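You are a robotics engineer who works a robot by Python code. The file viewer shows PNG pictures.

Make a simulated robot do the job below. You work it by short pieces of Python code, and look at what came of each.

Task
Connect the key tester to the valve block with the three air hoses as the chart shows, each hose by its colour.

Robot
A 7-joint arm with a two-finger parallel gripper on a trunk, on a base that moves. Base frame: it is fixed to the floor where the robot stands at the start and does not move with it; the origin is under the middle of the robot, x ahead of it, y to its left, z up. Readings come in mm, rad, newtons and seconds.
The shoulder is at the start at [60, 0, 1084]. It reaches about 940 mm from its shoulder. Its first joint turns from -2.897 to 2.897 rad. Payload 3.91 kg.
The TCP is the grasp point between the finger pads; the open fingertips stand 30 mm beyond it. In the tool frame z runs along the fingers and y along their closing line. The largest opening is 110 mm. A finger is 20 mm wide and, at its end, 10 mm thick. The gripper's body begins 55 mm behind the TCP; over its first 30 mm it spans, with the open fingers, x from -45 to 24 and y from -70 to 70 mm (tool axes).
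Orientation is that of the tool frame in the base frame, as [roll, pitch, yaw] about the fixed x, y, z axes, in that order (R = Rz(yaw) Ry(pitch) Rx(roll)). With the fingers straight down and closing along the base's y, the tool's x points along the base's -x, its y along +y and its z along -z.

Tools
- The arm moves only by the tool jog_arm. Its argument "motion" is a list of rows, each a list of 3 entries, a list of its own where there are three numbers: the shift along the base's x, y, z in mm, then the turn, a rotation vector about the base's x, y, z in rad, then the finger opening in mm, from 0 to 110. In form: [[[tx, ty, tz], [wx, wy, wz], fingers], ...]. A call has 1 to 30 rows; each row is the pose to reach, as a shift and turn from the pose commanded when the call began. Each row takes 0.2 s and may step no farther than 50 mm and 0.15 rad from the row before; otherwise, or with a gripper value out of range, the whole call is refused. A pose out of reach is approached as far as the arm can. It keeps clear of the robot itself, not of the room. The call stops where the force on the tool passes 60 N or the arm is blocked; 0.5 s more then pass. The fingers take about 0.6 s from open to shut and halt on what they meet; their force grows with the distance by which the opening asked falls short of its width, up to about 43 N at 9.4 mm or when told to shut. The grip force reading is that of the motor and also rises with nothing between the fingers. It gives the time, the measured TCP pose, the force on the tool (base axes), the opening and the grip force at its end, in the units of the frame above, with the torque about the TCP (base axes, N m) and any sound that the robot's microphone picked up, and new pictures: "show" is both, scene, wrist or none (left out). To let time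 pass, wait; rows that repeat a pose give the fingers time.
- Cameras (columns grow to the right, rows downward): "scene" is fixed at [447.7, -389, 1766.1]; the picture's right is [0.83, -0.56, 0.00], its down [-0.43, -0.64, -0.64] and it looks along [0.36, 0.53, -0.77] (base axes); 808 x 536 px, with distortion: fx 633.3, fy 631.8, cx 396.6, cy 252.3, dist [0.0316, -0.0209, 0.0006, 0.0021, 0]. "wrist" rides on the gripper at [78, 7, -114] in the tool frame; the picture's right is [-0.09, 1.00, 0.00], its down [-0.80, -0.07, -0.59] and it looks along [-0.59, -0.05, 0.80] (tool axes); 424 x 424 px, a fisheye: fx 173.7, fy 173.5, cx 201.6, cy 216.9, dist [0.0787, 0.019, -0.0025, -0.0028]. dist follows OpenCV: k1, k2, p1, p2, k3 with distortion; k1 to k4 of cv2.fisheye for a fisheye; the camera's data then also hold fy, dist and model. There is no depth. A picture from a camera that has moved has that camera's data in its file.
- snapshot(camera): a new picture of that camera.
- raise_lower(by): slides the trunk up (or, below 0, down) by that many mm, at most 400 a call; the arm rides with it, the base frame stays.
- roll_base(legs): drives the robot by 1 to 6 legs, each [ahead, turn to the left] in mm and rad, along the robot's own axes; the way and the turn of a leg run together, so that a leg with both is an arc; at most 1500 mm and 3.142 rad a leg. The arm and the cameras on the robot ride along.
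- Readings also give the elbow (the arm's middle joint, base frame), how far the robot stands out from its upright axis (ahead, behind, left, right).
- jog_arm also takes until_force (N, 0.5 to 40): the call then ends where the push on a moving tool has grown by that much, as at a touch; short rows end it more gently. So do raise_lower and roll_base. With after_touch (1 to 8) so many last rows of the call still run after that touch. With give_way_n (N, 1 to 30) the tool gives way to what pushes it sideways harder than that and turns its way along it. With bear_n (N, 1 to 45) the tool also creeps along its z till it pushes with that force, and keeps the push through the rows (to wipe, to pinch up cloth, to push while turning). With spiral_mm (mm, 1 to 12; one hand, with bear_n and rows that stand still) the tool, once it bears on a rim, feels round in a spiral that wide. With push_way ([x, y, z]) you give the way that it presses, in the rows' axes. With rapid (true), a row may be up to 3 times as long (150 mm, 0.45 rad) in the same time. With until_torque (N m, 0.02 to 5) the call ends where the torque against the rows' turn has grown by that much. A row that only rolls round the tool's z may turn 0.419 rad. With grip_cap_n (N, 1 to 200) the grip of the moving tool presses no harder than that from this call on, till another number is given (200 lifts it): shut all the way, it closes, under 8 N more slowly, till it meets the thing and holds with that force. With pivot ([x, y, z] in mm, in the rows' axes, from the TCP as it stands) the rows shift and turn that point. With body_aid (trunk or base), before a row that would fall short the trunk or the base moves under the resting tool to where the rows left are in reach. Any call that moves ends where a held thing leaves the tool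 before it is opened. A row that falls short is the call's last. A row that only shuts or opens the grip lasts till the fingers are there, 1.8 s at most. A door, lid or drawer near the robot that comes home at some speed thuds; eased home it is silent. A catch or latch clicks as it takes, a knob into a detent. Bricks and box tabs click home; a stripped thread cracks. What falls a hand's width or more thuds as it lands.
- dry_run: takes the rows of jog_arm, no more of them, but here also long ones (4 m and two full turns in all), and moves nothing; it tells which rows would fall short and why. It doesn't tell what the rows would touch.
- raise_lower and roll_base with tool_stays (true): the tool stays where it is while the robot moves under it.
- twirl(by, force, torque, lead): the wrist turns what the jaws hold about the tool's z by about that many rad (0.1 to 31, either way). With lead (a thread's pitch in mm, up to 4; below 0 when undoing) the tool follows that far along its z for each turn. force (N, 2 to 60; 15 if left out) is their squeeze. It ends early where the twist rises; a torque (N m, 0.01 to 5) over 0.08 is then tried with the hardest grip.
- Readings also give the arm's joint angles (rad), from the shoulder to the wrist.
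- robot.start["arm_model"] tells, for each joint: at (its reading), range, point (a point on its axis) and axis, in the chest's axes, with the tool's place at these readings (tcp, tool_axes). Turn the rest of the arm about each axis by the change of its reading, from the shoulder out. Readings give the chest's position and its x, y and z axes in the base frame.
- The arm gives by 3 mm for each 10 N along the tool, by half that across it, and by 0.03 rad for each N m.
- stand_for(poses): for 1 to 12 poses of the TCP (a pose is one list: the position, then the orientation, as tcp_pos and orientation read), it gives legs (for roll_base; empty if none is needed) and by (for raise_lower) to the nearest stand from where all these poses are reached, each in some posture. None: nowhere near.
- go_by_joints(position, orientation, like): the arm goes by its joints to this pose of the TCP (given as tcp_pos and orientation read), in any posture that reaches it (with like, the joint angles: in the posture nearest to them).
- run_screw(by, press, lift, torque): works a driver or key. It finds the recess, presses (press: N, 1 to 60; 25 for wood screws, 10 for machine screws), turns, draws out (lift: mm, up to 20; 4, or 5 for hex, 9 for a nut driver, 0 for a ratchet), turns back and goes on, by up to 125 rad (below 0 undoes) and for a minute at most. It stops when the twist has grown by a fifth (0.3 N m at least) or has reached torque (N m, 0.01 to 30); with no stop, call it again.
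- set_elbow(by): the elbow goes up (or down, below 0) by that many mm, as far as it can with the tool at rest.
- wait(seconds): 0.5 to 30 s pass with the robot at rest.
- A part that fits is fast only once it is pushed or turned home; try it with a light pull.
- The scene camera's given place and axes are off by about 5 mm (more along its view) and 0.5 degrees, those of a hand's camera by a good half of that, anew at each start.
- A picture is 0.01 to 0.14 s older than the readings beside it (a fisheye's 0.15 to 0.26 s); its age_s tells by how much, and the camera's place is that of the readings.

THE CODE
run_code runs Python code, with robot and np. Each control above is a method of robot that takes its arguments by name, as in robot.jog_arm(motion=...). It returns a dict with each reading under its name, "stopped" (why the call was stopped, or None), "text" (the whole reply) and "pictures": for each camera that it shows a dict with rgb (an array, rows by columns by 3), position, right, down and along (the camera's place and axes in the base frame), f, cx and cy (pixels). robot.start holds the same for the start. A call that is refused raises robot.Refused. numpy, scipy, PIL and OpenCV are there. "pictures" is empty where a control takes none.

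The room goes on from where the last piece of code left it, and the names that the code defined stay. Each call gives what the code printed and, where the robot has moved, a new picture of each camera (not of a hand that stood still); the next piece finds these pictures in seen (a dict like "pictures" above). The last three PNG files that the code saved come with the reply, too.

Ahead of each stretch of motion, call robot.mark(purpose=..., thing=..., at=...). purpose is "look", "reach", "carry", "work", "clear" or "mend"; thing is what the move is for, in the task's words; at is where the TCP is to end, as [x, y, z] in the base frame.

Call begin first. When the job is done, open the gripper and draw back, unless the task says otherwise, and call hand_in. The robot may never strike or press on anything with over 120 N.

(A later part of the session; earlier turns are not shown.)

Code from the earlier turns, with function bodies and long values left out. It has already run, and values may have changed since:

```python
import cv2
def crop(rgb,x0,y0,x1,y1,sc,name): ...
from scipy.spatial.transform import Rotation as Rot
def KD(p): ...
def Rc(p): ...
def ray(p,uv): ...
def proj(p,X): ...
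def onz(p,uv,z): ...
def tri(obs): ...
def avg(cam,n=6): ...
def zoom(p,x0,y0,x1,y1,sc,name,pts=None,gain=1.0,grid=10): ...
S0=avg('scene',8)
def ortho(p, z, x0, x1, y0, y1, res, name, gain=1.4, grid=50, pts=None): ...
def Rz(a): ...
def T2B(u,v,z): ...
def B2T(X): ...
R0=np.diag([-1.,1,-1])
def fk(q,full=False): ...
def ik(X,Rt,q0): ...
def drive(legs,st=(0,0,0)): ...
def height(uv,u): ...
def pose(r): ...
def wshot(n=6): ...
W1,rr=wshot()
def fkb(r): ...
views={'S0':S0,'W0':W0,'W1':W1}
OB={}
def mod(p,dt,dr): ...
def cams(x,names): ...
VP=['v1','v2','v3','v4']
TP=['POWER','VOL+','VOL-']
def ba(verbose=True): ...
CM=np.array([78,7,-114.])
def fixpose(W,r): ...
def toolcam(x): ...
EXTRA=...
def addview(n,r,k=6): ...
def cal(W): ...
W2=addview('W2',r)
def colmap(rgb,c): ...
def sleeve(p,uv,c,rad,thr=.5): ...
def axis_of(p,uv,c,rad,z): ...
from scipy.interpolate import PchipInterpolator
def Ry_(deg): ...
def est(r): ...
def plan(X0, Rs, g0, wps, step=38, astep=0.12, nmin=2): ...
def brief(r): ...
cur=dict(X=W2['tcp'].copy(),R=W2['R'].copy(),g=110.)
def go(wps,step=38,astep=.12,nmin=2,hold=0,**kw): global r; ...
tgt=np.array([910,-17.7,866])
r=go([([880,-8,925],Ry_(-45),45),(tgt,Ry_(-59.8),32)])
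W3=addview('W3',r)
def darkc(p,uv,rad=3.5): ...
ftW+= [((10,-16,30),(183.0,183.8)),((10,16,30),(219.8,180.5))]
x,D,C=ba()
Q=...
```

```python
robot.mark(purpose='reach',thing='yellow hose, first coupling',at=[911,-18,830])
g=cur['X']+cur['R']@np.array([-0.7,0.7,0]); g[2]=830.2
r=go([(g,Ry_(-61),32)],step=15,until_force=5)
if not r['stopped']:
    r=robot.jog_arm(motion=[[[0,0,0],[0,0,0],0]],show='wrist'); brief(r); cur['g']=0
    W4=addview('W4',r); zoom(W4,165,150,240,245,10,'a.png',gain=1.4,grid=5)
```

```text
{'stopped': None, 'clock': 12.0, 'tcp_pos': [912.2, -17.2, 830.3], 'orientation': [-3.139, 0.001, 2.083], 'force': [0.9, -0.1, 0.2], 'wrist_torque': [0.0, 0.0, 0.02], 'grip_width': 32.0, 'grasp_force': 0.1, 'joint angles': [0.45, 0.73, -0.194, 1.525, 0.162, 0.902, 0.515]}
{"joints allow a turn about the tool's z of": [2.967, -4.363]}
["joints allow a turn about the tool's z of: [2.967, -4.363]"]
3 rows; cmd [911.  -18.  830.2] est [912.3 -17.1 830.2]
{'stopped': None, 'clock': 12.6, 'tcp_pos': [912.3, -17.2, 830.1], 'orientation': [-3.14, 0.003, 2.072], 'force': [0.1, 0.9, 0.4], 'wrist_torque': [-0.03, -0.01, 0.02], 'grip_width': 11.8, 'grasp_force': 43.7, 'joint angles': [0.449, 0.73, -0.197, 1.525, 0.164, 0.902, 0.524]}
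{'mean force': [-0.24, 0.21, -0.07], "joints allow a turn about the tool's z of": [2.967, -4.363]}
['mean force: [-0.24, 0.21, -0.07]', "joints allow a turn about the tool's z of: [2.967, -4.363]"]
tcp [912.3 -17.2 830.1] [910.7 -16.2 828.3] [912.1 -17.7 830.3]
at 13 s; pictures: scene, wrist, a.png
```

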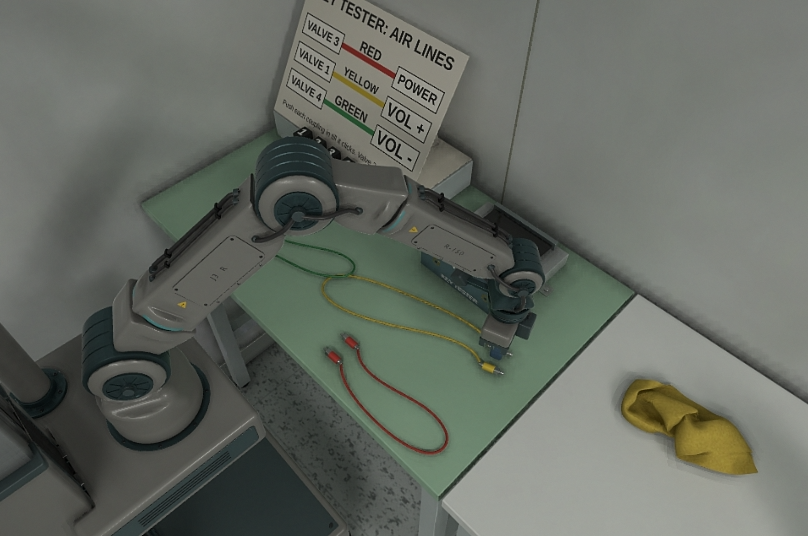

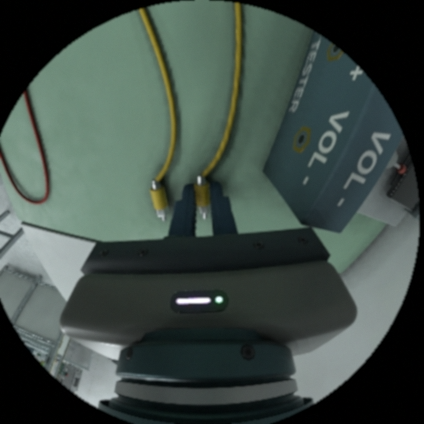

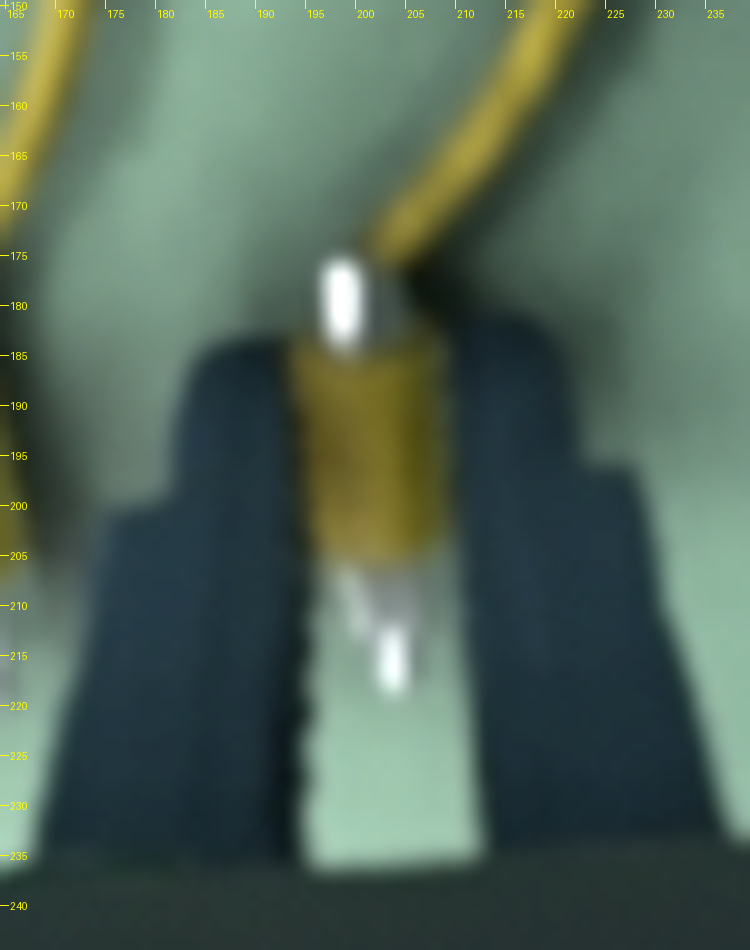

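```python
for k in('VOL-','VOL+'):
    pr=proj(cal(W4),D[k]); c=darkc(W4,pr,6); print(k,pr,c); OB[k]['W4']=tuple(c)
pr=proj(cal(W4),D['Yn']); c=sleeve(W4,pr,'Y',16,.35)[0]; print(pr,c); OB['Yn']['W4']=tuple(c)
x,D,C=ba()
TC=toolcam(x)
hz=W4['tcp'][2]-D['Yf'][2]
print(hz,onz(TC,[(200.5,176),(201,184.5),(202.3,205.8),(203,212.5),(203.6,218.7)],hz))
AN=10.5; N=np.array([np.cos(np.radians(AN)),np.sin(np.radians(AN)),0]); V=np.array([-N[1],N[0],0]); Z=np.array([0,0,1.])
pre=D['VOL+']-39*N+hz*Z; print(pre)
robot.mark(purpose='carry',thing='yellow hose to VOL +',at=(pre+20*N).round().tolist())
c0=cur['X']
r=go([(c0+[-4,6,28],Ry_(-55),0),(pre-14*N-45*V+4*Z,Ry_(-8),0),(pre,Ry_(AN),0)],step=30,astep=.11)
W5=addview('W5',r); zoom(W5,150,150,260,245,9,'a.png',gain=1.4,grid=5,pts=proj(cal(W5),np.array([D[k] for k in D])))
```

```text
VOL- [301.204 139.146] [300.827 138.774]
VOL+ [336.038  48.371] [339.653  43.665]
[158.329 198.591] [158.09  198.608]
cost 31.564269742155403 scene [-0.636 -3.017 -7.097 -0.001  0.003  0.002] odo [ 2.289 -0.032 -0.   ] mount [-1.447 -1.827  1.612] [-4.754 -3.26   2.088] sd [0.61  0.516 0.802]
Rn [669.3 129.2 806.9] [681.6   7.4 806.9] sd [0.9 1.  1.5] {}
Rf [708.7 137.8 806.9] [721.9   8.8 806.9] sd [0.9 1.  1.5] {}
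Yn [876.1 -35.7 806.8] [ 855.6 -191.7  806.8] sd [0.7 0.7 1.4] {}
Yf [910.3 -17.  807.2] [ 892.6 -179.5  807.2] sd [0.8 0.7 1.4] {}
Gn [655.4 547.5 806.9] [742.8 421.5 806.9] sd [1.9 2.8 1.5] {'W0': [0.7, 0.1]}
Gf [691.3 563.2 807. ] [780.9 430.5 807. ] sd [2.  2.9 1.5] {}
POWER [921.5 179.1 840.5] [938.7  11.4 840.5] sd [1.1 1.2 1.6] {}
VOL+ [931.9 120.4 840.5] [938.4 -48.2 840.5] sd [1.  0.9 1.6] {'W3': [0.4, -0.6], 'W4': [-0.6, 0.3]}
VOL- [942.2  61.7 840.5] [ 938.  -107.8  840.5] sd [1.1 0.7 1.6] {'W3': [-0.8, 0.3], 'W4': [1.1, -0.1]}
v4 [870.9 442.8 842.5] [936.1 280.  842.5] sd [1.9 2.8 2.6] {}
v3 [862.6 486.4 842.5] [935.7 324.3 842.5] sd [1.9 3.  2.6] {}
v2 [854.3 529.9 842.5] [935.3 368.6 842.5] sd [2.  3.3 2.6] {}
v1 [846.1 573.5 842.5] [935.  413.  842.5] sd [2.1 3.6 2.6] {}
tbl [951.7  24.6 800.5] [ 940.8 -145.9  800.5] sd [1.1 0.7 2. ] {}
22.33428329662445 [[ 19.231   0.082  22.334]
 [ 11.334  -0.224  22.334]
 [-10.449  -1.019  22.334]
 [-18.055  -1.019  22.334]
 [-25.47   -1.063  22.334]]
[893.523 113.271 862.881]
{'stopped': None, 'clock': 15.5, 'tcp_pos': [895.3, 112.3, 861.5], 'orientation': [3.138, -0.001, -2.961], 'force': [0.6, -1.0, 0.4], 'wrist_torque': [0.02, -0.02, -0.05], 'grip_width': 11.8, 'grasp_force': 43.1, 'joint angles': [0.442, 0.548, 0.101, 1.742, -0.063, 0.857, -0.342]}
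{"joints allow a turn about the tool's z of": [4.189, -3.491]}
["joints allow a turn about the tool's z of: [4.189, -3.491]"]
12 rows; cmd [893.5 113.3 862.9] est [894.7 112.7 862.2]
tcp [895.3 112.3 861.5] [893.9 114.3 861.1] [894.1 113.1 862.9]
at 15 s; pictures: scene, wrist, a.png
```

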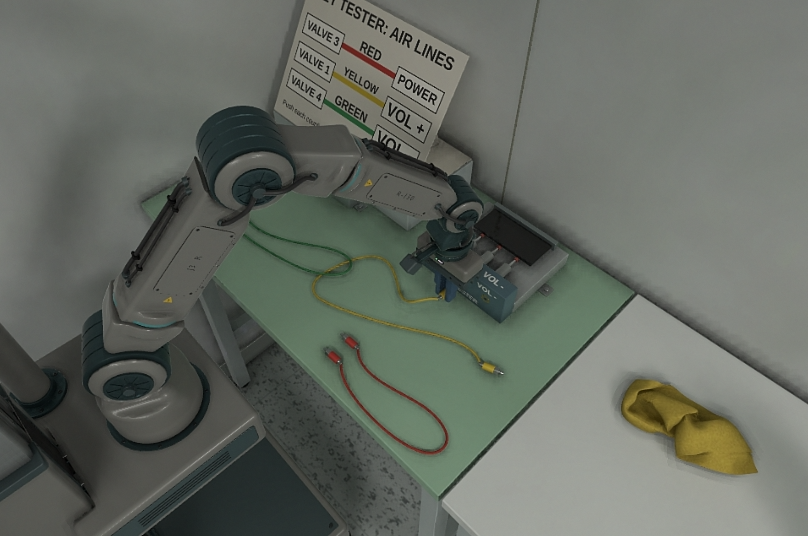

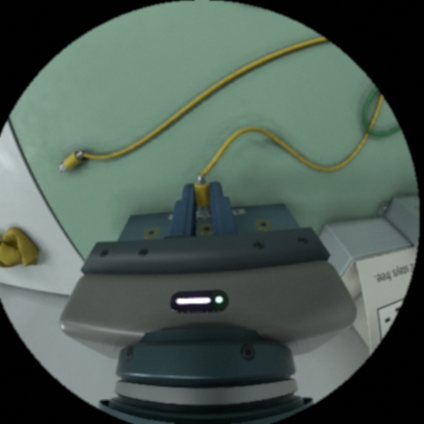

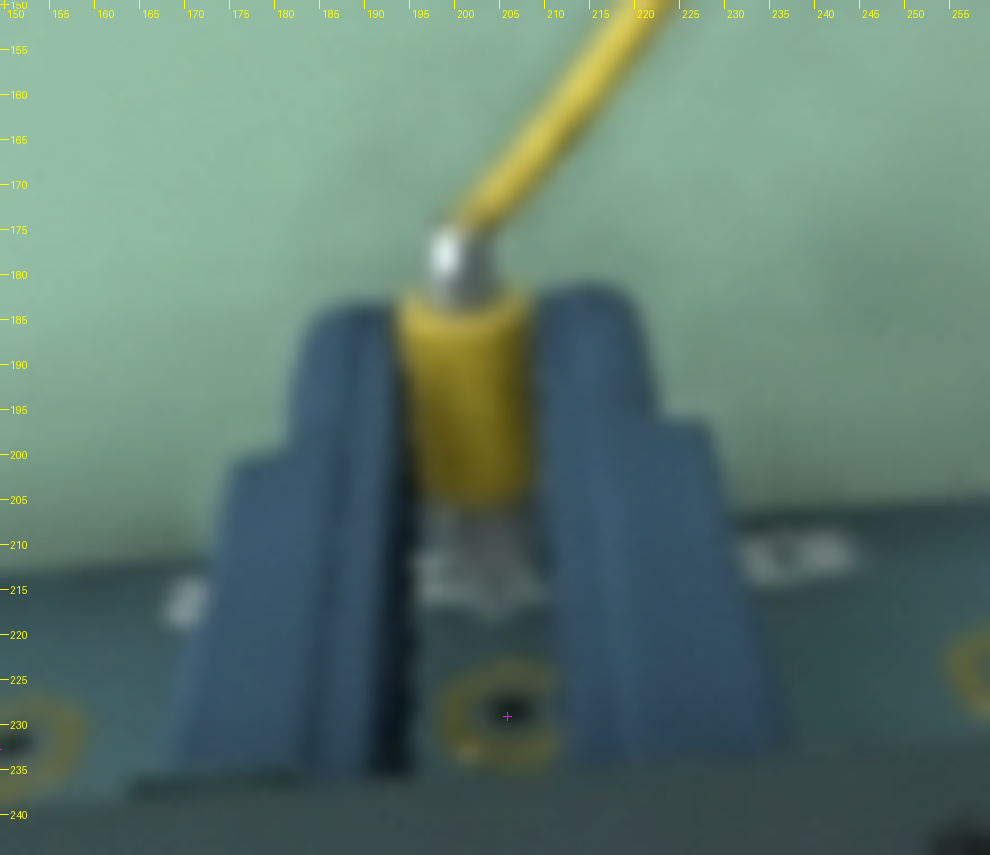

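```python
del OB['VOL+']['W4']
for k in TP:
    pr=proj(cal(W5),D[k]); c=darkc(W5,pr,3.5); print(k,pr,c); OB[k]['W5']=tuple(c)
pr=proj(cal(W5),D['Yn']); c=sleeve(W5,pr,'Y',16,.4)[0]; print(pr,c)
x,D,C=ba()
P=np.array([D[k] for k in D])
zoom(W4,280,20,360,160,6,'a.png',gain=1.8,pts=proj(C['W4'],P))
zoom(W5,115,195,305,245,6,'b.png',gain=1.8,pts=proj(C['W5'],P))
TC=toolcam(x)
hz=W4['tcp'][2]-D['Yf'][2]
print(hz,onz(TC,[(200.5,176),(201,184.5),(202.3,205.8),(203,212.5),(203.6,218.7)],hz))
def intool(n,X): # point in the true tool frame of view n
    return TC['position']+Rc(TC)@(Rc(C[n]).T@(X-C[n]['position']))
print('coupling in W4',intool('W4',D['Yf']),'Yn',intool('W4',D['Yn']),'port in W5',intool('W5',D['VOL+']))
```

```text
POWER [263.418 224.605] [263.167 224.042]
VOL+ [205.877 229.071] [206.373 228.476]
VOL- [149.248 232.728] [150.879 232.215]
[ 69.738 160.386] [ 70.72 160.69]
cost 16.81849179227023 scene [-0.819 -3.378 -3.627 -0.003  0.005  0.001] odo [ 1.916  0.088 -0.   ] mount [-1.629 -1.669  1.329] [-4.205 -1.241  2.91 ] sd [0.566 0.476 0.778]
Rn [668.8 129.3 805.7] [681.1   7.6 805.7] sd [0.8 0.9 1.4] {}
Rf [708.4 137.9 805.8] [721.6   9.  805.8] sd [0.8 0.9 1.4] {}
Yn [875.6 -36.5 806. ] [ 855.  -192.4  806. ] sd [0.7 0.7 1.3] {}
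Yf [910.8 -17.5 805.9] [ 893.  -180.1  805.9] sd [0.7 0.7 1.3] {}
Gn [655.3 548.6 805.8] [742.8 422.6 805.8] sd [1.8 2.6 1.4] {'W0': [0.7, 0.1]}
Gf [691.3 564.1 805.9] [781.  431.5 805.9] sd [1.9 2.7 1.4] {'W0': [0.6, -0.1]}
POWER [923.2 180.5 836.4] [940.6  12.5 836.4] sd [1.1 1.  1.5] {}
VOL+ [933.9 121.3 836.4] [940.6 -47.6 836.4] sd [1.  0.7 1.5] {}
VOL- [944.7  62.2 836.4] [ 940.6 -107.7  836.4] sd [1.  0.6 1.5] {}
v4 [871.4 443.6 841.1] [936.7 280.6 841.1] sd [1.8 2.8 2.6] {}
v3 [863.1 487.2 841.1] [936.3 325.  841.1] sd [1.8 2.9 2.6] {}
v2 [854.8 530.8 841.1] [936.  369.4 841.1] sd [1.9 3.2 2.6] {}
v1 [846.6 574.5 841.1] [935.6 413.8 841.1] sd [2.  3.5 2.6] {}
tbl [952.7  24.3 798.2] [ 941.7 -146.5  798.2] sd [1.1 0.7 1.9] {}
23.695327333018895 [[ 18.678   0.061  23.695]
 [ 10.699  -0.254  23.695]
 [-11.3    -1.074  23.695]
 [-18.978  -1.079  23.695]
 [-26.461  -1.13   23.695]]
coupling in W4 [ 0.286 -0.904 23.801] Yn [  0.541 -40.903  23.866] port in W5 [-40.509   0.725  25.144]
at 15 s; pictures: a.png, b.png
```

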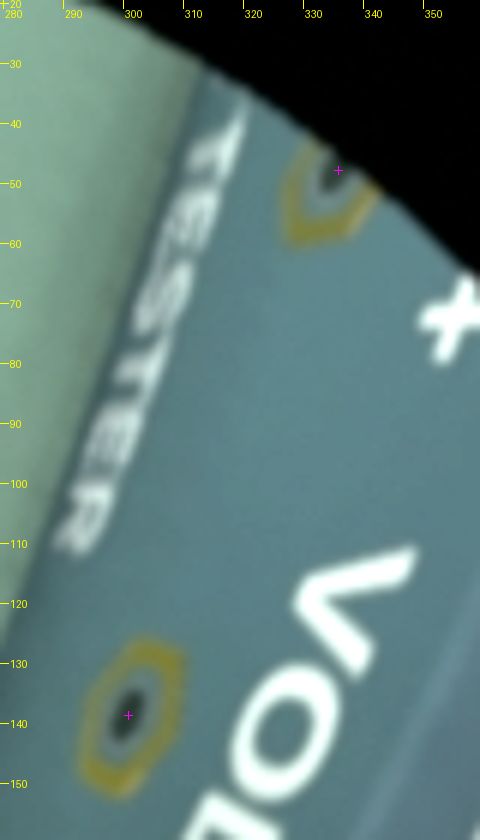

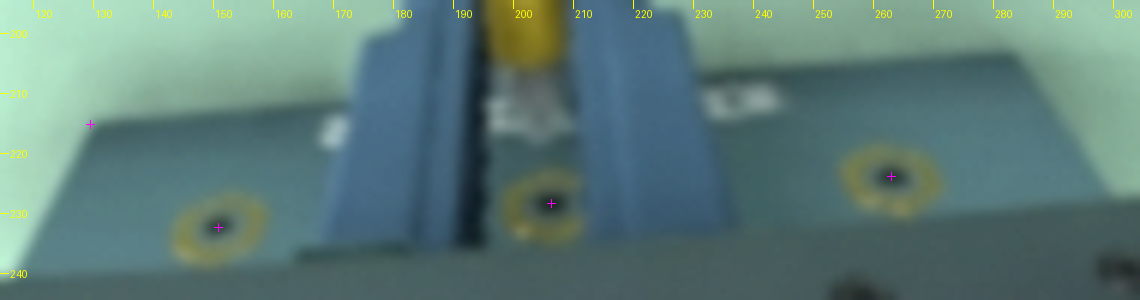

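```python
def rel(rows,g=None,**kw):
    global r
    g=cur['g'] if g is None else g
    r=robot.jog_arm(motion=[[np.array(t,float).round(2).tolist(),[0,0,0],g] for t in rows],**kw); brief(r)
    cur['g']=g
    if r['stopped']: cur['X']=est(r)[0]
    else: cur['X']=cur['X']+np.array(rows[-1],float)
    return r
def rep(port):
    X=est(r)[0]; d=X-D[port]; F=np.array(r.get('mean force',r['force']))
    print('tcp-port N,V,Z',np.round([d@N,d@V,d[2]],1),'force N,V,Z',np.round([F@N,F@V,F[2]],1))
AN=10.4; N=np.array([np.cos(np.radians(AN)),np.sin(np.radians(AN)),0]); V=np.array([-N[1],N[0],0])
robot.mark(purpose='work',thing='yellow hose into VOL +',at=(D['VOL+']-18*N+24*Z).round().tolist())
off=1.3*V-1.3*Z
r=rel([off+4*N]+[off+d*N for d in (8,11,14,16,18,20,22,24,26,28)],until_force=18,show='wrist'); rep('VOL+')
W6=addview('W6',r); zoom(W6,150,150,260,245,9,'a.png',gain=1.6,grid=5); del views['W6']
```

```text
{'stopped': None, 'clock': 18.1, 'tcp_pos': [917.3, 117.2, 862.8], 'orientation': [3.134, -0.007, -2.963], 'force': [-8.9, -3.4, 3.7], 'wrist_torque': [-0.05, 0.14, -0.05], 'grip_width': 11.8, 'grasp_force': 42.7, 'joint angles': [0.417, 0.599, 0.099, 1.653, -0.068, 0.902, -0.319]}
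{"joints allow a turn about the tool's z of": [4.189, -3.316]}
["joints allow a turn about the tool's z of: [4.189, -3.316]"]
tcp-port N,V,Z [-17.7  -0.5  26. ] force N,V,Z [-9.4 -1.7  3.7]
tcp [917.3 117.2 862.8] [915.  118.  861.3] [917.6 117.5 863.1]
at 18 s; pictures: scene, wrist, a.png
```

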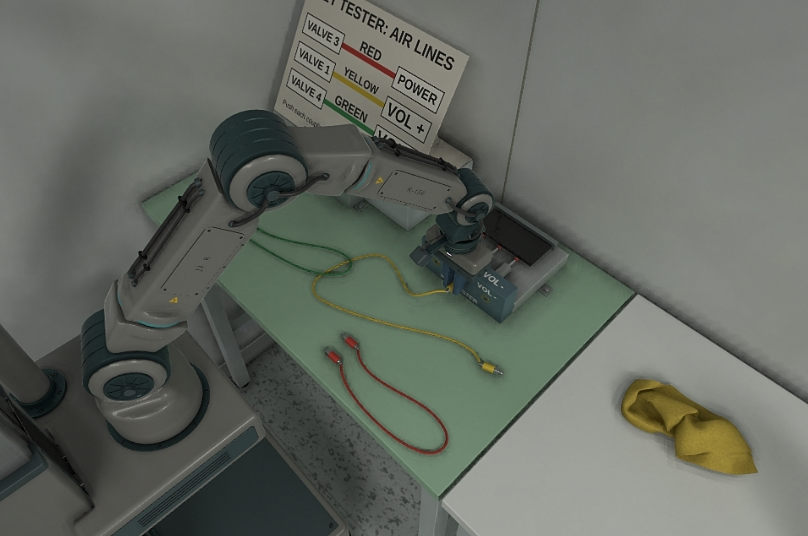

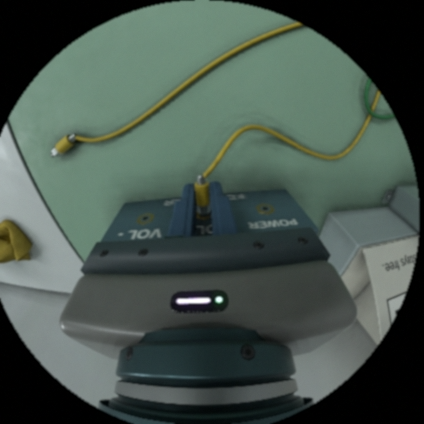

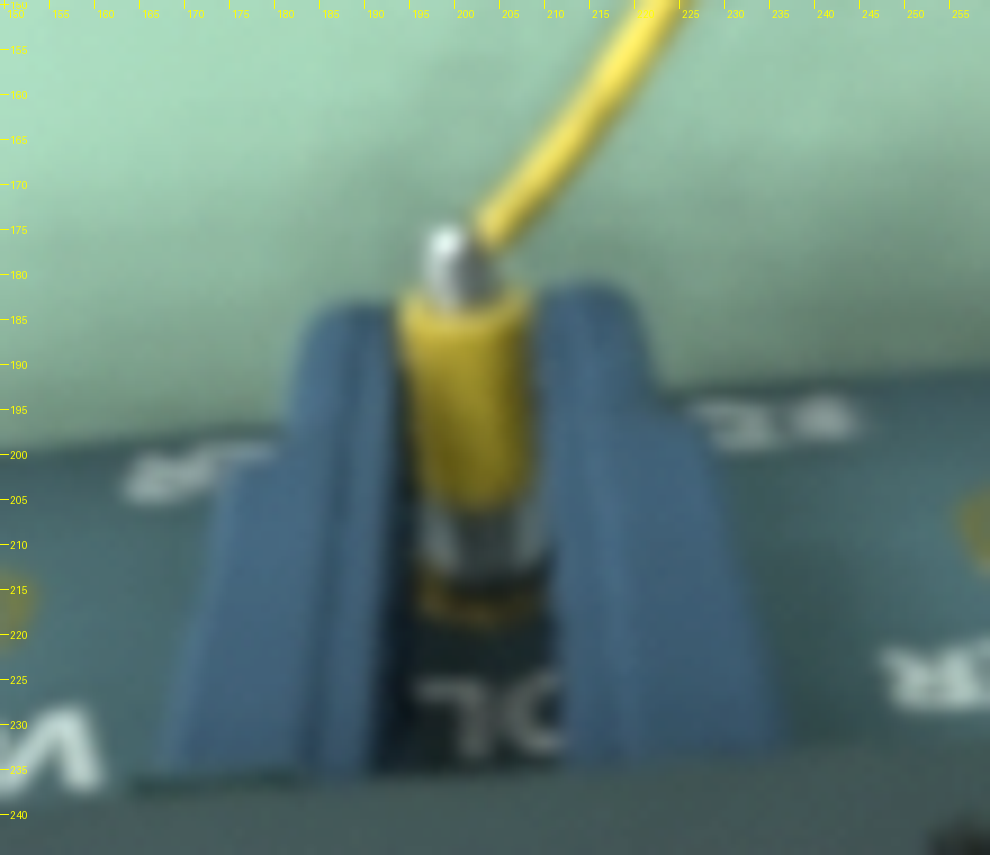

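```python
print(r['text'])
off=1.2*Z-0.5*V
r=rel([off+d*N for d in (1.5,3,4.5,6,7.5)],until_force=15,show='wrist'); rep('VOL+'); print(r['text'])
```

```text
clock: 18.1
tcp_pos: [917.3, 117.2, 862.8]
orientation: [3.134, -0.007, -2.963]
force: [-8.9, -3.4, 3.7]
wrist_torque: [-0.05, 0.14, -0.05]
grip_width: 11.8
grasp_force: 42.7
joint angles: [0.417, 0.599, 0.099, 1.653, -0.068, 0.902, -0.319]
elbow: [627.0, 157.8, 1256.1]
joints allow a turn about the tool's z of: [4.189, -3.316]
trunk travel left (down, up): [-409.0, 201.0]
robot x, y, heading: [328.2, 211.4, 0.153]
stands out: [622.0, 250.0, 258.0, 258.0]
chest position: [329.1, 211.2, 965.0]
chest axes: [[0.9883, 0.1523, 0.0009], [-0.1523, 0.9883, 0.0], [-0.0009, -0.0001, 1.0]]
{'stopped': "stopped in row 5: the force on the tool changed by as much as was asked; the commanded pose now lies on the row's line, as far along as the tool got", 'clock': 19.9, 'tcp_pos': [918.0, 118.4, 863.0], 'orientation': [3.134, -0.019, -2.959], 'force': [-6.2, -0.6, 2.2], 'wrist_torque': [-0.01, 0.18, 0.04], 'grip_width': 11.8, 'grasp_force': 43.0, 'joint angles': [0.414, 0.606, 0.096, 1.639, -0.07, 0.922, -0.321]}
{"joints allow a turn about the tool's z of": [4.189, -3.316], 'heard': 'snap', 'stopped in row 5': "the force on the tool changed by as much as was asked; the commanded pose now lies on the row's line, as far along as the tool got"}
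["joints allow a turn about the tool's z of: [4.189, -3.316]", 'heard: snap', "stopped in row 5: the force on the tool changed by as much as was asked; the commanded pose now lies on the row's line, as far along as the tool got"]
tcp-port N,V,Z [-15.9  -0.1  25.8] force N,V,Z [-6.2  0.5  2.2]
clock: 19.9
tcp_pos: [918.0, 118.4, 863.0]
orientation: [3.134, -0.019, -2.959]
force: [-6.2, -0.6, 2.2]
wrist_torque: [-0.01, 0.18, 0.04]
grip_width: 11.8
grasp_force: 43.0
joint angles: [0.414, 0.606, 0.096, 1.639, -0.07, 0.922, -0.321]
elbow: [625.6, 160.2, 1255.0]
joints allow a turn about the tool's z of: [4.189, -3.316]
trunk travel left (down, up): [-409.0, 201.0]
robot x, y, heading: [328.6, 211.4, 0.153]
stands out: [626.0, 250.0, 258.0, 258.0]
chest position: [329.0, 211.9, 964.6]
chest axes: [[0.9882, 0.1535, 0.0006], [-0.1535, 0.9882, -0.0001], [-0.0006, 0.0, 1.0]]
heard: snap
stopped in row 5: the force on the tool changed by as much as was asked; the commanded pose now lies on the row's line, as far along as the tool got
at 20 s; pictures: scene, wrist
```

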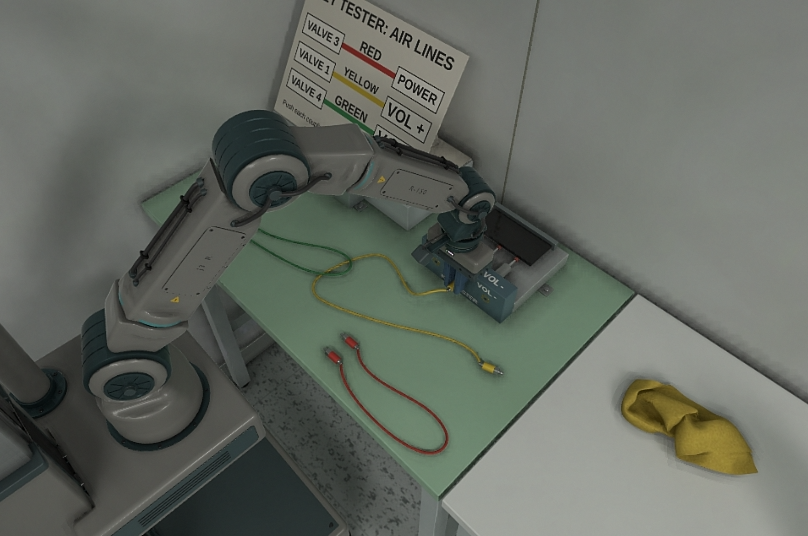

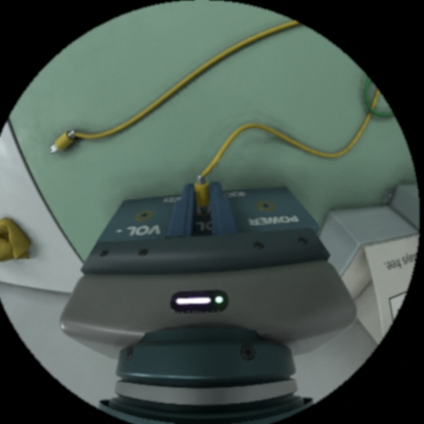

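```python
def brief(r):
    skip=('elbow','joints allow','trunk travel','robot x','stands out','chest','joint angles')
    print(' | '.join(l for l in r['text'].split('\n') if not l.startswith(skip)))
robot.mark(purpose='work',thing='yellow hose in VOL +, light pull',at=(est(r)[0]-2*N).round().tolist())
r=rel([-3*N,-5.5*N]); rep('VOL+')
```

```text
clock: 20.4 | tcp_pos: [918.1, 118.1, 861.8] | orientation: [3.141, 0.002, -2.957] | force: [6.9, 1.1, -2.6] | wrist_torque: [-0.02, -0.12, -0.04] | grip_width: 11.8 | grasp_force: 42.8
tcp-port N,V,Z [-16.4  -0.2  25. ] force N,V,Z [ 7.  -0.2 -2.6]
at 20 s; pictures: scene, wrist
```

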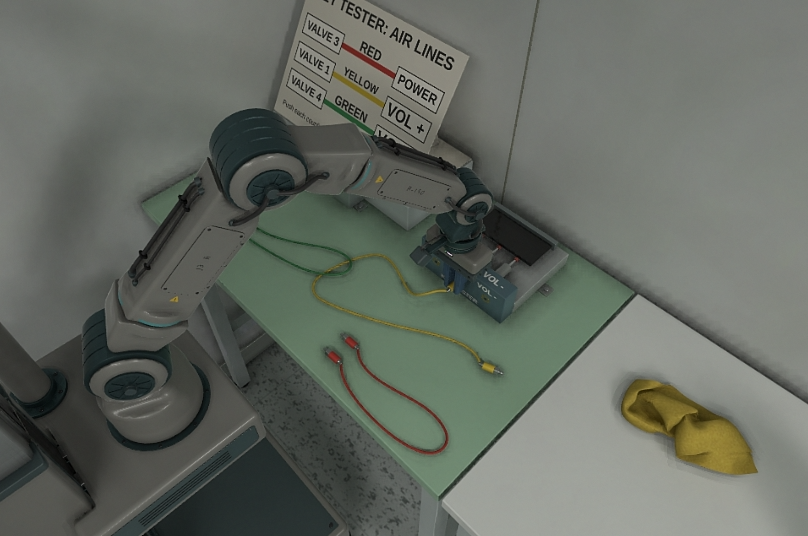

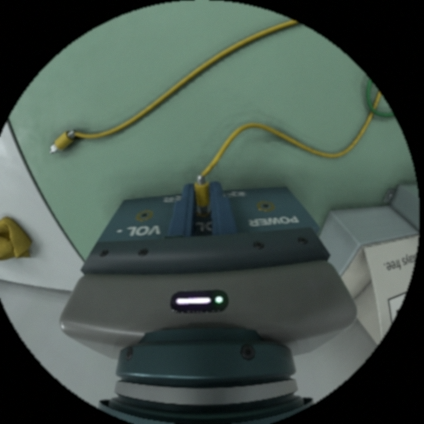

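```python
ZL=805.9
def scene(n=4):
    S=avg('scene',n); q=dict(C['S0']); q['rgb']=S['rgb']; return q
S=scene()
c,_=sleeve(S,OB['Yn']['S0'],'Y',11); Yn=onz(S,c,ZL); print(c,OB['Yn']['S0'],Yn)
robot.mark(purpose='clear',thing='yellow hose in VOL +',at=(cur['X']-10*N+40*Z).round().tolist())
cur['X']=est(r)[0]-2.8*N
r=rel([0*N],g=32,show='none')
robot.mark(purpose='reach',thing='yellow hose, second coupling',at=[Yn[0].round(),Yn[1].round(),830])
c0=cur['X']
r=go([(c0-8*N+32*Z,Ry_(AN),32),(c0-45*N-70*V+42*Z,Ry_(-25),32),(np.r_[Yn[:2],866],Ry_(-61),32)])
W7=addview('W7',r); del views['W7']
zoom(W7,165,140,240,215,12,'a.png',gain=1.3,grid=5)
```

```text
[487.978 367.094] (np.float64(488.01317377312955), np.float64(367.03710780370074)) [875.202 -36.254 805.9  ]
clock: 21.9 | tcp_pos: [918.1, 118.2, 861.7] | orientation: [3.141, 0.004, -2.957] | force: [0.3, -0.3, -0.7] | mean force: [-0.24, 0.27, 0.06] | wrist_torque: [-0.01, 0.02, 0.01] | grip_width: 31.8 | grasp_force: 0.0
clock: 25.6 | tcp_pos: [875.1, -37.1, 866.6] | orientation: [3.137, -0.005, 2.079] | force: [-1.2, -0.1, -0.6] | wrist_torque: [0.0, -0.02, 0.0] | grip_width: 31.8 | grasp_force: 0.0
16 rows; cmd [875.2 -36.3 866. ] est [875.3 -37.2 867.7]
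tcp [875.1 -37.1 866.6] [874.4 -35.8 865. ] [875.5 -37.3 868.8]
at 26 s; pictures: scene, wrist, a.png
```

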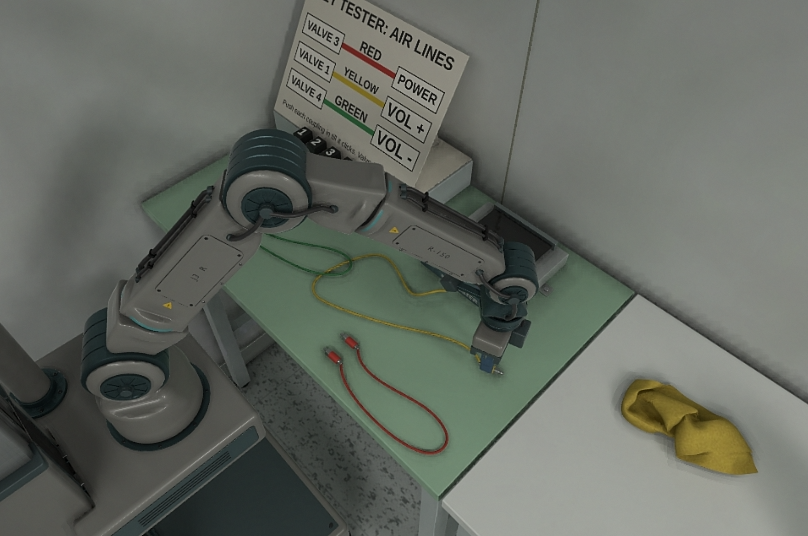

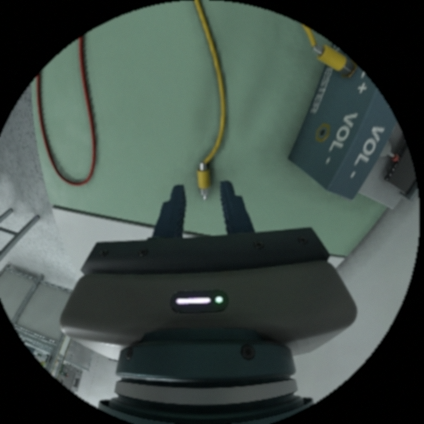

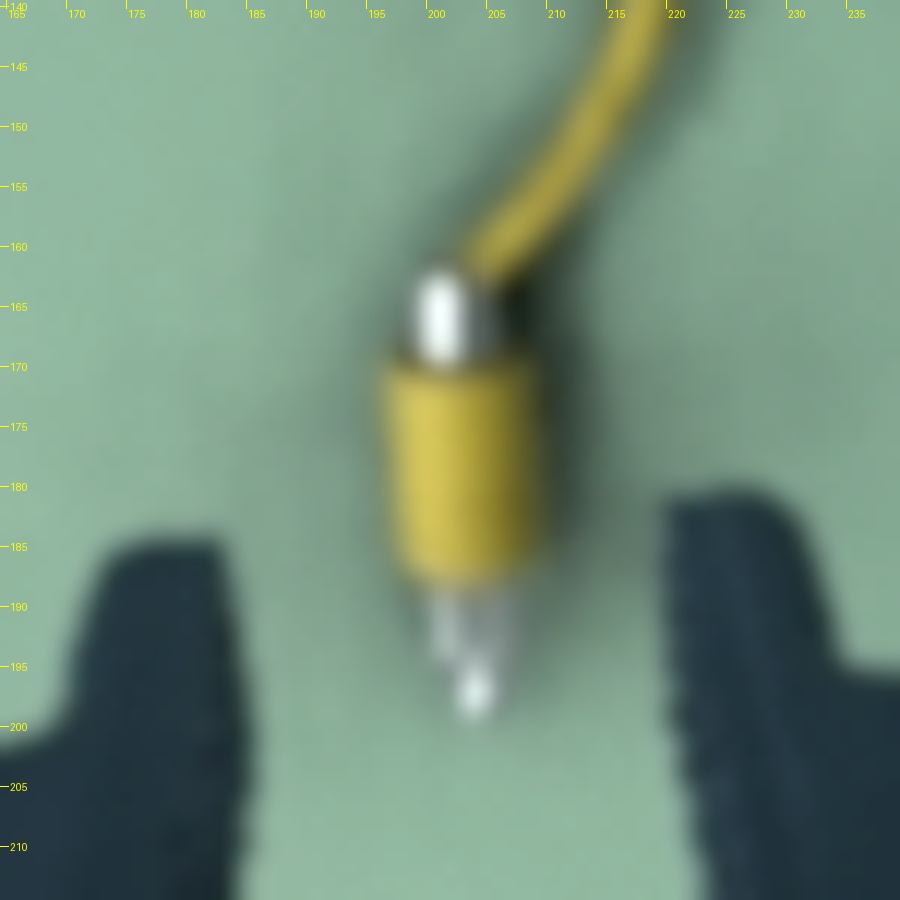

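```python
def lying(W,c,uv=(203,179),thr=.4):
    q=cal(W); cc,px=sleeve(W,uv,c,16,thr); X=onz(q,cc,ZL); t=(X-W['tcp'])@W['R']; print('sleeve px',cc,'tool',t); return t
def grab(W,t,yaw,name):
    global r
    g=cur['X']+W['R']@np.array([t[0]+0.3,t[1],0]); g[2]=cur['X'][2]+829.7-W['tcp'][2]
    r=go([(g,Ry_(yaw),cur['g'])],step=15,until_force=5,show='none')
    if r['stopped']: return None
    r=rel([0*N],g=0,show='none'); G=addview(name,r); del views[name]; return G
t=lying(W7,'Y')
G=grab(W7,t,-61.3,'G'); zoom(G,165,150,240,245,10,'a.png',gain=1.4,grid=5)
S=scene(); ortho(S,803,600,1000,-150,700,0.7,'b.png')
```

```text
sleeve px [202.84 178.8 ] tool [-0.757  0.499 60.878]
clock: 27.4 | tcp_pos: [874.6, -33.9, 830.1] | orientation: [-3.141, -0.001, 2.072] | force: [-1.0, 0.7, 3.6] | wrist_torque: [0.01, -0.06, 0.0] | grip_width: 31.7 | grasp_force: 0.0
3 rows; cmd [875.9 -36.4 828.9] est [874.8 -34.7 830.7]
clock: 28.0 | tcp_pos: [874.7, -34.3, 830.1] | orientation: [3.141, -0.001, 2.072] | force: [0.2, -1.7, 4.8] | mean force: [-0.53, 0.02, 4.41] | wrist_torque: [0.02, 0.04, -0.01] | grip_width: 11.5 | grasp_force: 42.5
tcp [874.7 -34.3 830.1] [874.2 -35.3 827.7] [875.  -36.8 831.2]
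at 30 s; pictures: scene, wrist, a.png, b.png
```

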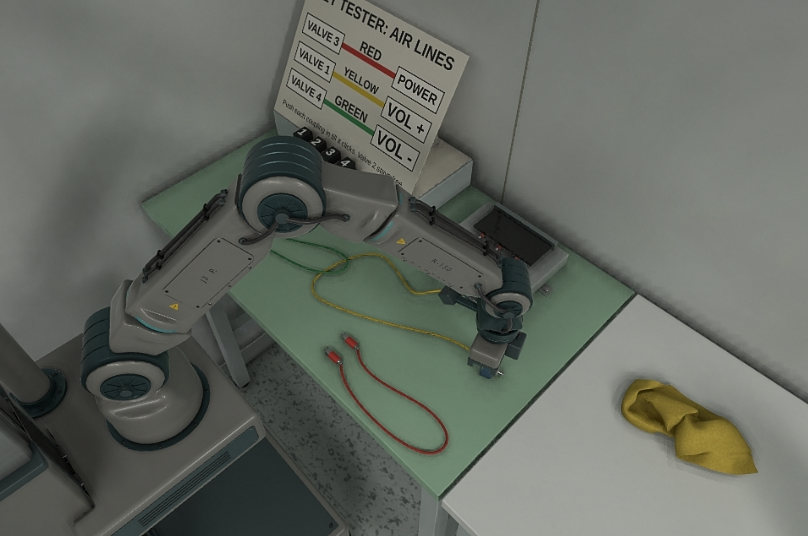

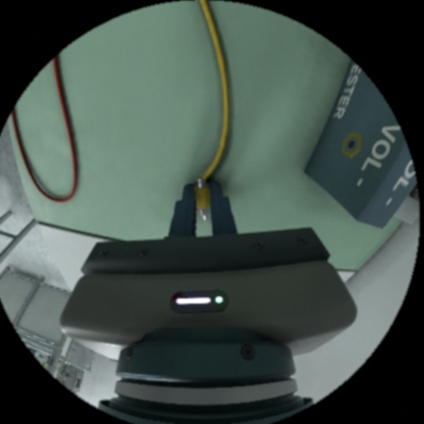

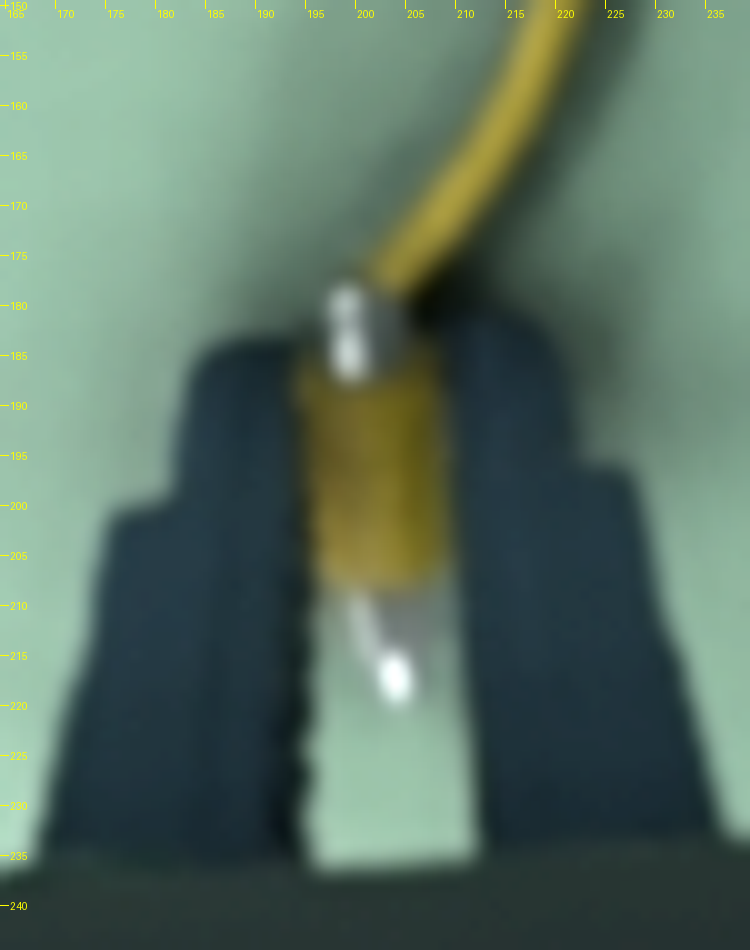

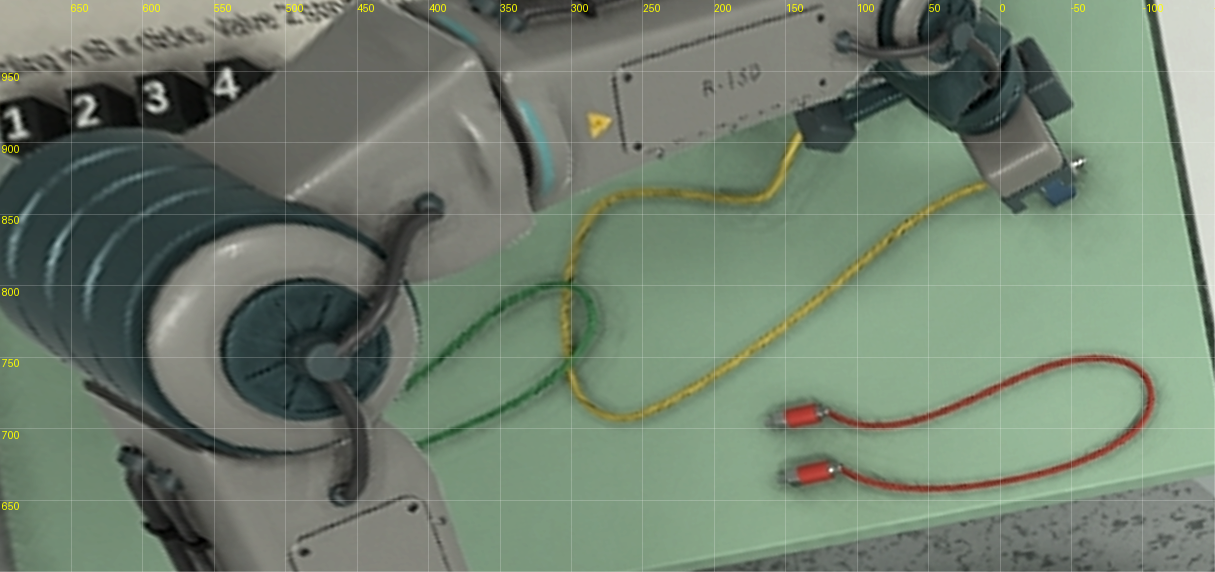

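```python
for nm,a,b,c in (('4',(345,162.3),(347,212.8),(375.4,241.8)),('3',(330,151.5),(358.7,211.2),(387.3,239)),('2',(315.7,141.2),(369.5,209.7),(397.8,237))):
    X,e=tri([(C['S0'],a),(C['W1'],b),(C['W2'],c)]); print(nm,B2T(X),e)
for k in VP: print(k,B2T(D[k]))
pre=D['v1']-45*N+25*Z; print(pre,B2T(pre))
c0=cur['X']
wps=[(c0+[-3,6,36],Ry_(-55),0),(T2B(850,-60,905),Ry_(-15),0),(T2B(850,150,915),Ry_(AN),0),(T2B(858,350,900),Ry_(AN),0),(pre-14*N-3*V+4*Z,Ry_(AN),0),(pre,Ry_(AN),0)]
rows=plan(cur['X'],cur['R'],0,wps,step=36); print(len(rows)); print(robot.dry_run(motion=rows)['text'])
```

```text
4 [956.973 281.1   899.997] [array([-0.3,  0.1]), array([ 0.2, -0.1]), array([-0.4,  0.4])]
3 [957.062 327.058 899.448] [array([-0.3,  0.1]), array([ 0.1, -0. ]), array([-0.3,  0.3])]
2 [956.151 370.384 900.801] [array([-0.1,  0.1]), array([-0.1,  0.2]), array([ 0.1, -0.1])]
v1 [935.63  413.844 841.105]
v2 [935.959 369.427 841.096]
v3 [936.302 325.013 841.101]
v4 [936.653 280.599 841.11 ]
[802.295 566.344 866.105] [890.63  413.766 866.105]
24
every row is in reach
at 30 s; pictures: scene, wrist
```

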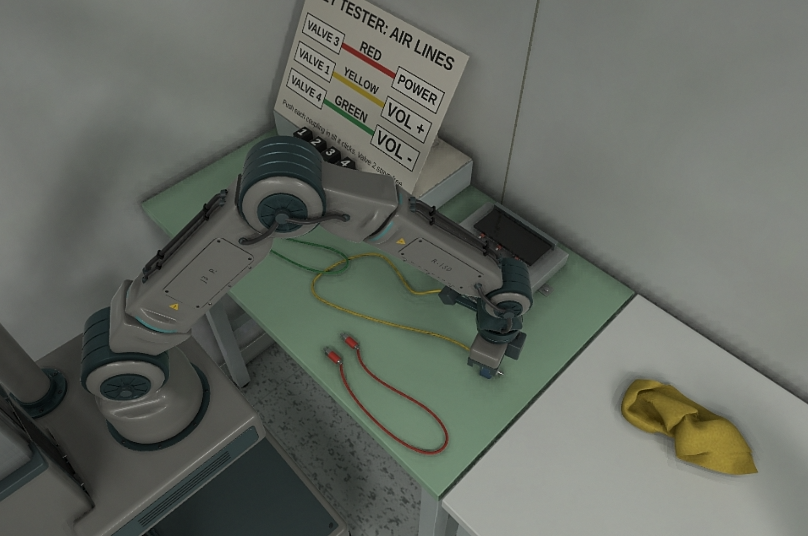

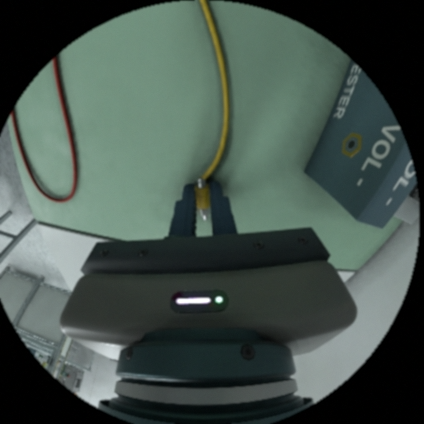

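```python
robot.mark(purpose='carry',thing='yellow hose to valve 1',at=(pre+27*N).round().tolist())
r=go(wps,step=36,show='none')
W8=addview('W8',r); P=np.array([D[k] for k in D]); zoom(W8,70,160,260,250,6,'a.png',gain=1.5,pts=proj(cal(W8),P))
for k in VP:
    pr=proj(cal(W8),D[k]); print(k,pr,darkc(W8,pr,3.5))
```

```text
clock: 34.9 | tcp_pos: [803.4, 568.2, 869.3] | orientation: [3.138, -0.005, -2.963] | force: [-0.5, -0.6, 0.3] | wrist_torque: [-0.01, -0.02, 0.0] | grip_width: 11.5 | grasp_force: 43.3
24 rows; cmd [802.3 566.3 866.1] est [803.1 567.7 869.5]
tcp [803.4 568.2 869.3] [802.7 567.7 868.2] [802.7 567.1 869.8]
v1 [204.945 229.626] [210.474 232.016]
v2 [164.376 232.78 ] [167.902 237.343]
v3 [127.553 235.35 ] [133.279 237.159]
v4 [ 95.904 237.335] [100.973 241.19 ]
at 35 s; pictures: scene, wrist, a.png
```

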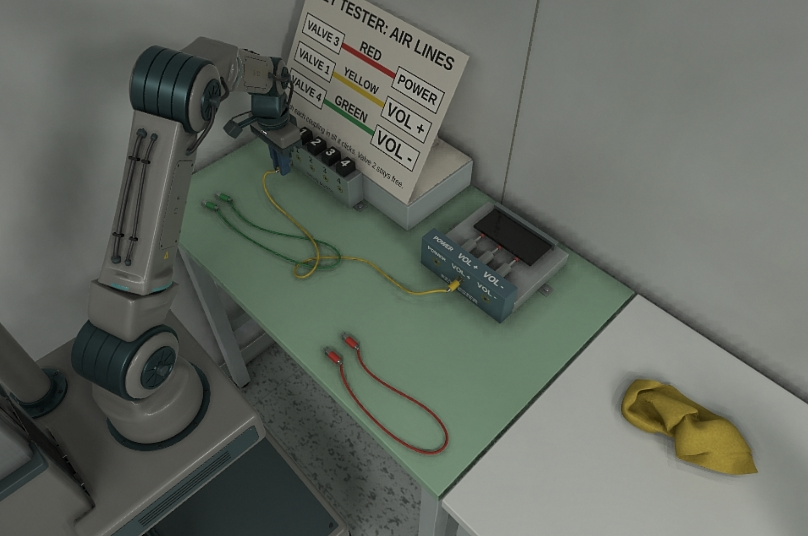

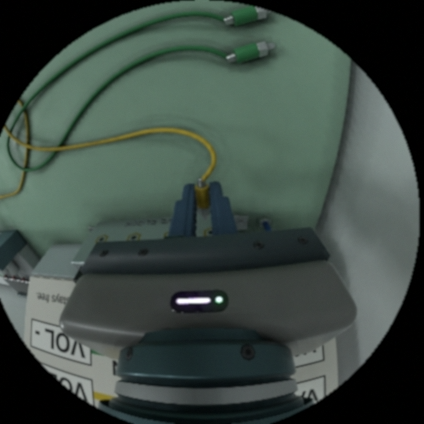

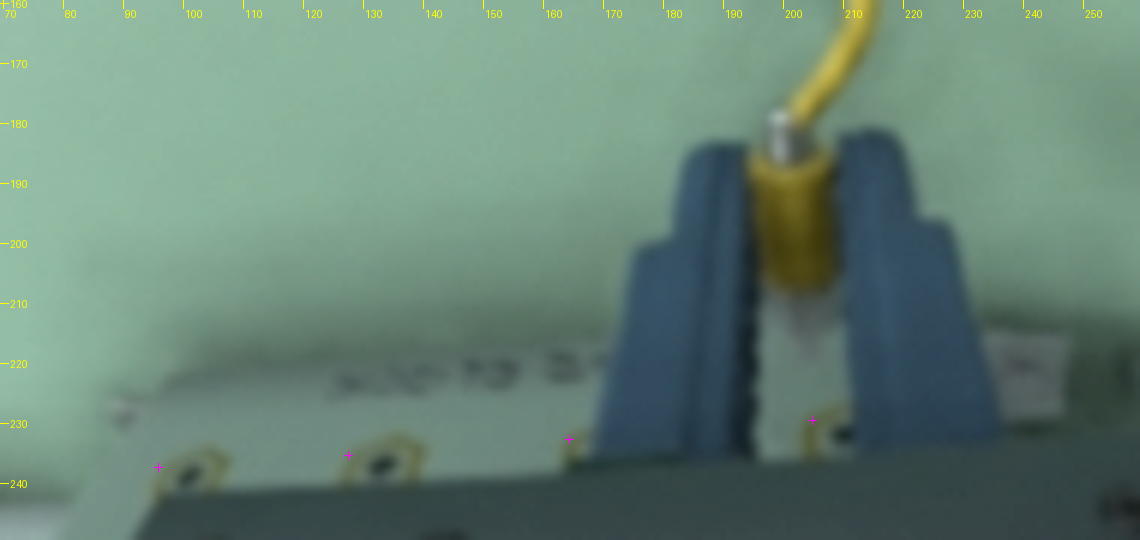

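```python
OB['v4']['W8']=(100.9,238.7); OB['v3']['W8']=(133.2,236.9); OB['v1']['W8']=(210.5,231.9)
EXTRA.append(lambda D,C,x:(D['Yf'][2]-806.8)/.8)
x,D,C=ba(); TC=toolcam(x)
for k in VP: print(k,intool('W8',D[k]))
print('ref: VOL+ in W5',intool('W5',D['VOL+']),'coupling',intool('W4',D['Yf']))
print(onz(TC,[(200.5,178),(201,187),(202.4,208),(203.6,220)],23))
S=scene(); zoom(S,190,130,480,310,4,'a.png',gain=1.5); zoom(W8,0,70,130,210,7,'b.png',gain=1.5)
```

```text
cost 20.64053593894343 scene [-1.922 -6.578 -3.856  0.001  0.004 -0.002] odo [0.411 0.472 0.   ] mount [-1.496 -1.609  0.818] [-5.437 -0.91   5.899] sd [0.523 0.422 0.676]
Rn [668.9 130.2 806. ] [681.4   8.5 806. ] sd [0.7 0.7 0.9] {}
Rf [708.6 138.7 806.1] [722.    9.8 806.1] sd [0.7 0.7 0.9] {}
Yn [875.4 -36.4 806.3] [ 854.8 -192.3  806.3] sd [0.6 0.6 0.8] {}
Yf [910.7 -17.4 806.3] [ 892.9 -180.   806.3] sd [0.7 0.6 0.7] {}
Gn [656.7 551.6 806.1] [744.7 425.3 806.1] sd [1.2 1.8 0.9] {'W0': [0.8, 0.2]}
Gf [692.9 567.2 806.2] [783.1 434.2 806.2] sd [1.2 1.8 0.9] {'W0': [0.7, -0.0]}
POWER [923.8 180.8 836.9] [941.2  12.7 836.9] sd [0.9 1.  1.3] {}
VOL+ [934.3 121.5 836.9] [941.  -47.5 836.9] sd [0.9 0.7 1.3] {}
VOL- [944.8  62.2 836.9] [ 940.7 -107.7  836.9] sd [0.9 0.5 1.3] {}
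v4 [874.2 447.8 839.1] [940.1 284.2 839.1] sd [1.  0.9 1.1] {}
v3 [866.2 492.  839.1] [940.2 329.2 839.1] sd [1.  0.8 1.1] {}
v2 [858.2 536.2 839.1] [940.2 374.1 839.1] sd [1.1 0.9 1.1] {}
v1 [850.2 580.4 839.1] [940.3 419.1 839.1] sd [1.2 1.  1.2] {}
tbl [952.8  24.2 798.5] [ 941.8 -146.5  798.5] sd [1.  0.6 1.6] {}
v1 [-49.458   4.447  29.563]
v2 [-49.435 -40.493  29.458]
v3 [-49.439 -85.432  29.331]
v4 [ -49.458 -130.381   29.189]
ref: VOL+ in W5 [-40.559   0.627  24.92 ] coupling [ 0.434 -0.945 23.376]
[[ 17.132  -0.052  23.   ]
 [  8.59   -0.444  23.   ]
 [-13.419  -1.228  23.   ]
 [-27.697  -1.337  23.   ]]
at 35 s; pictures: a.png, b.png
```

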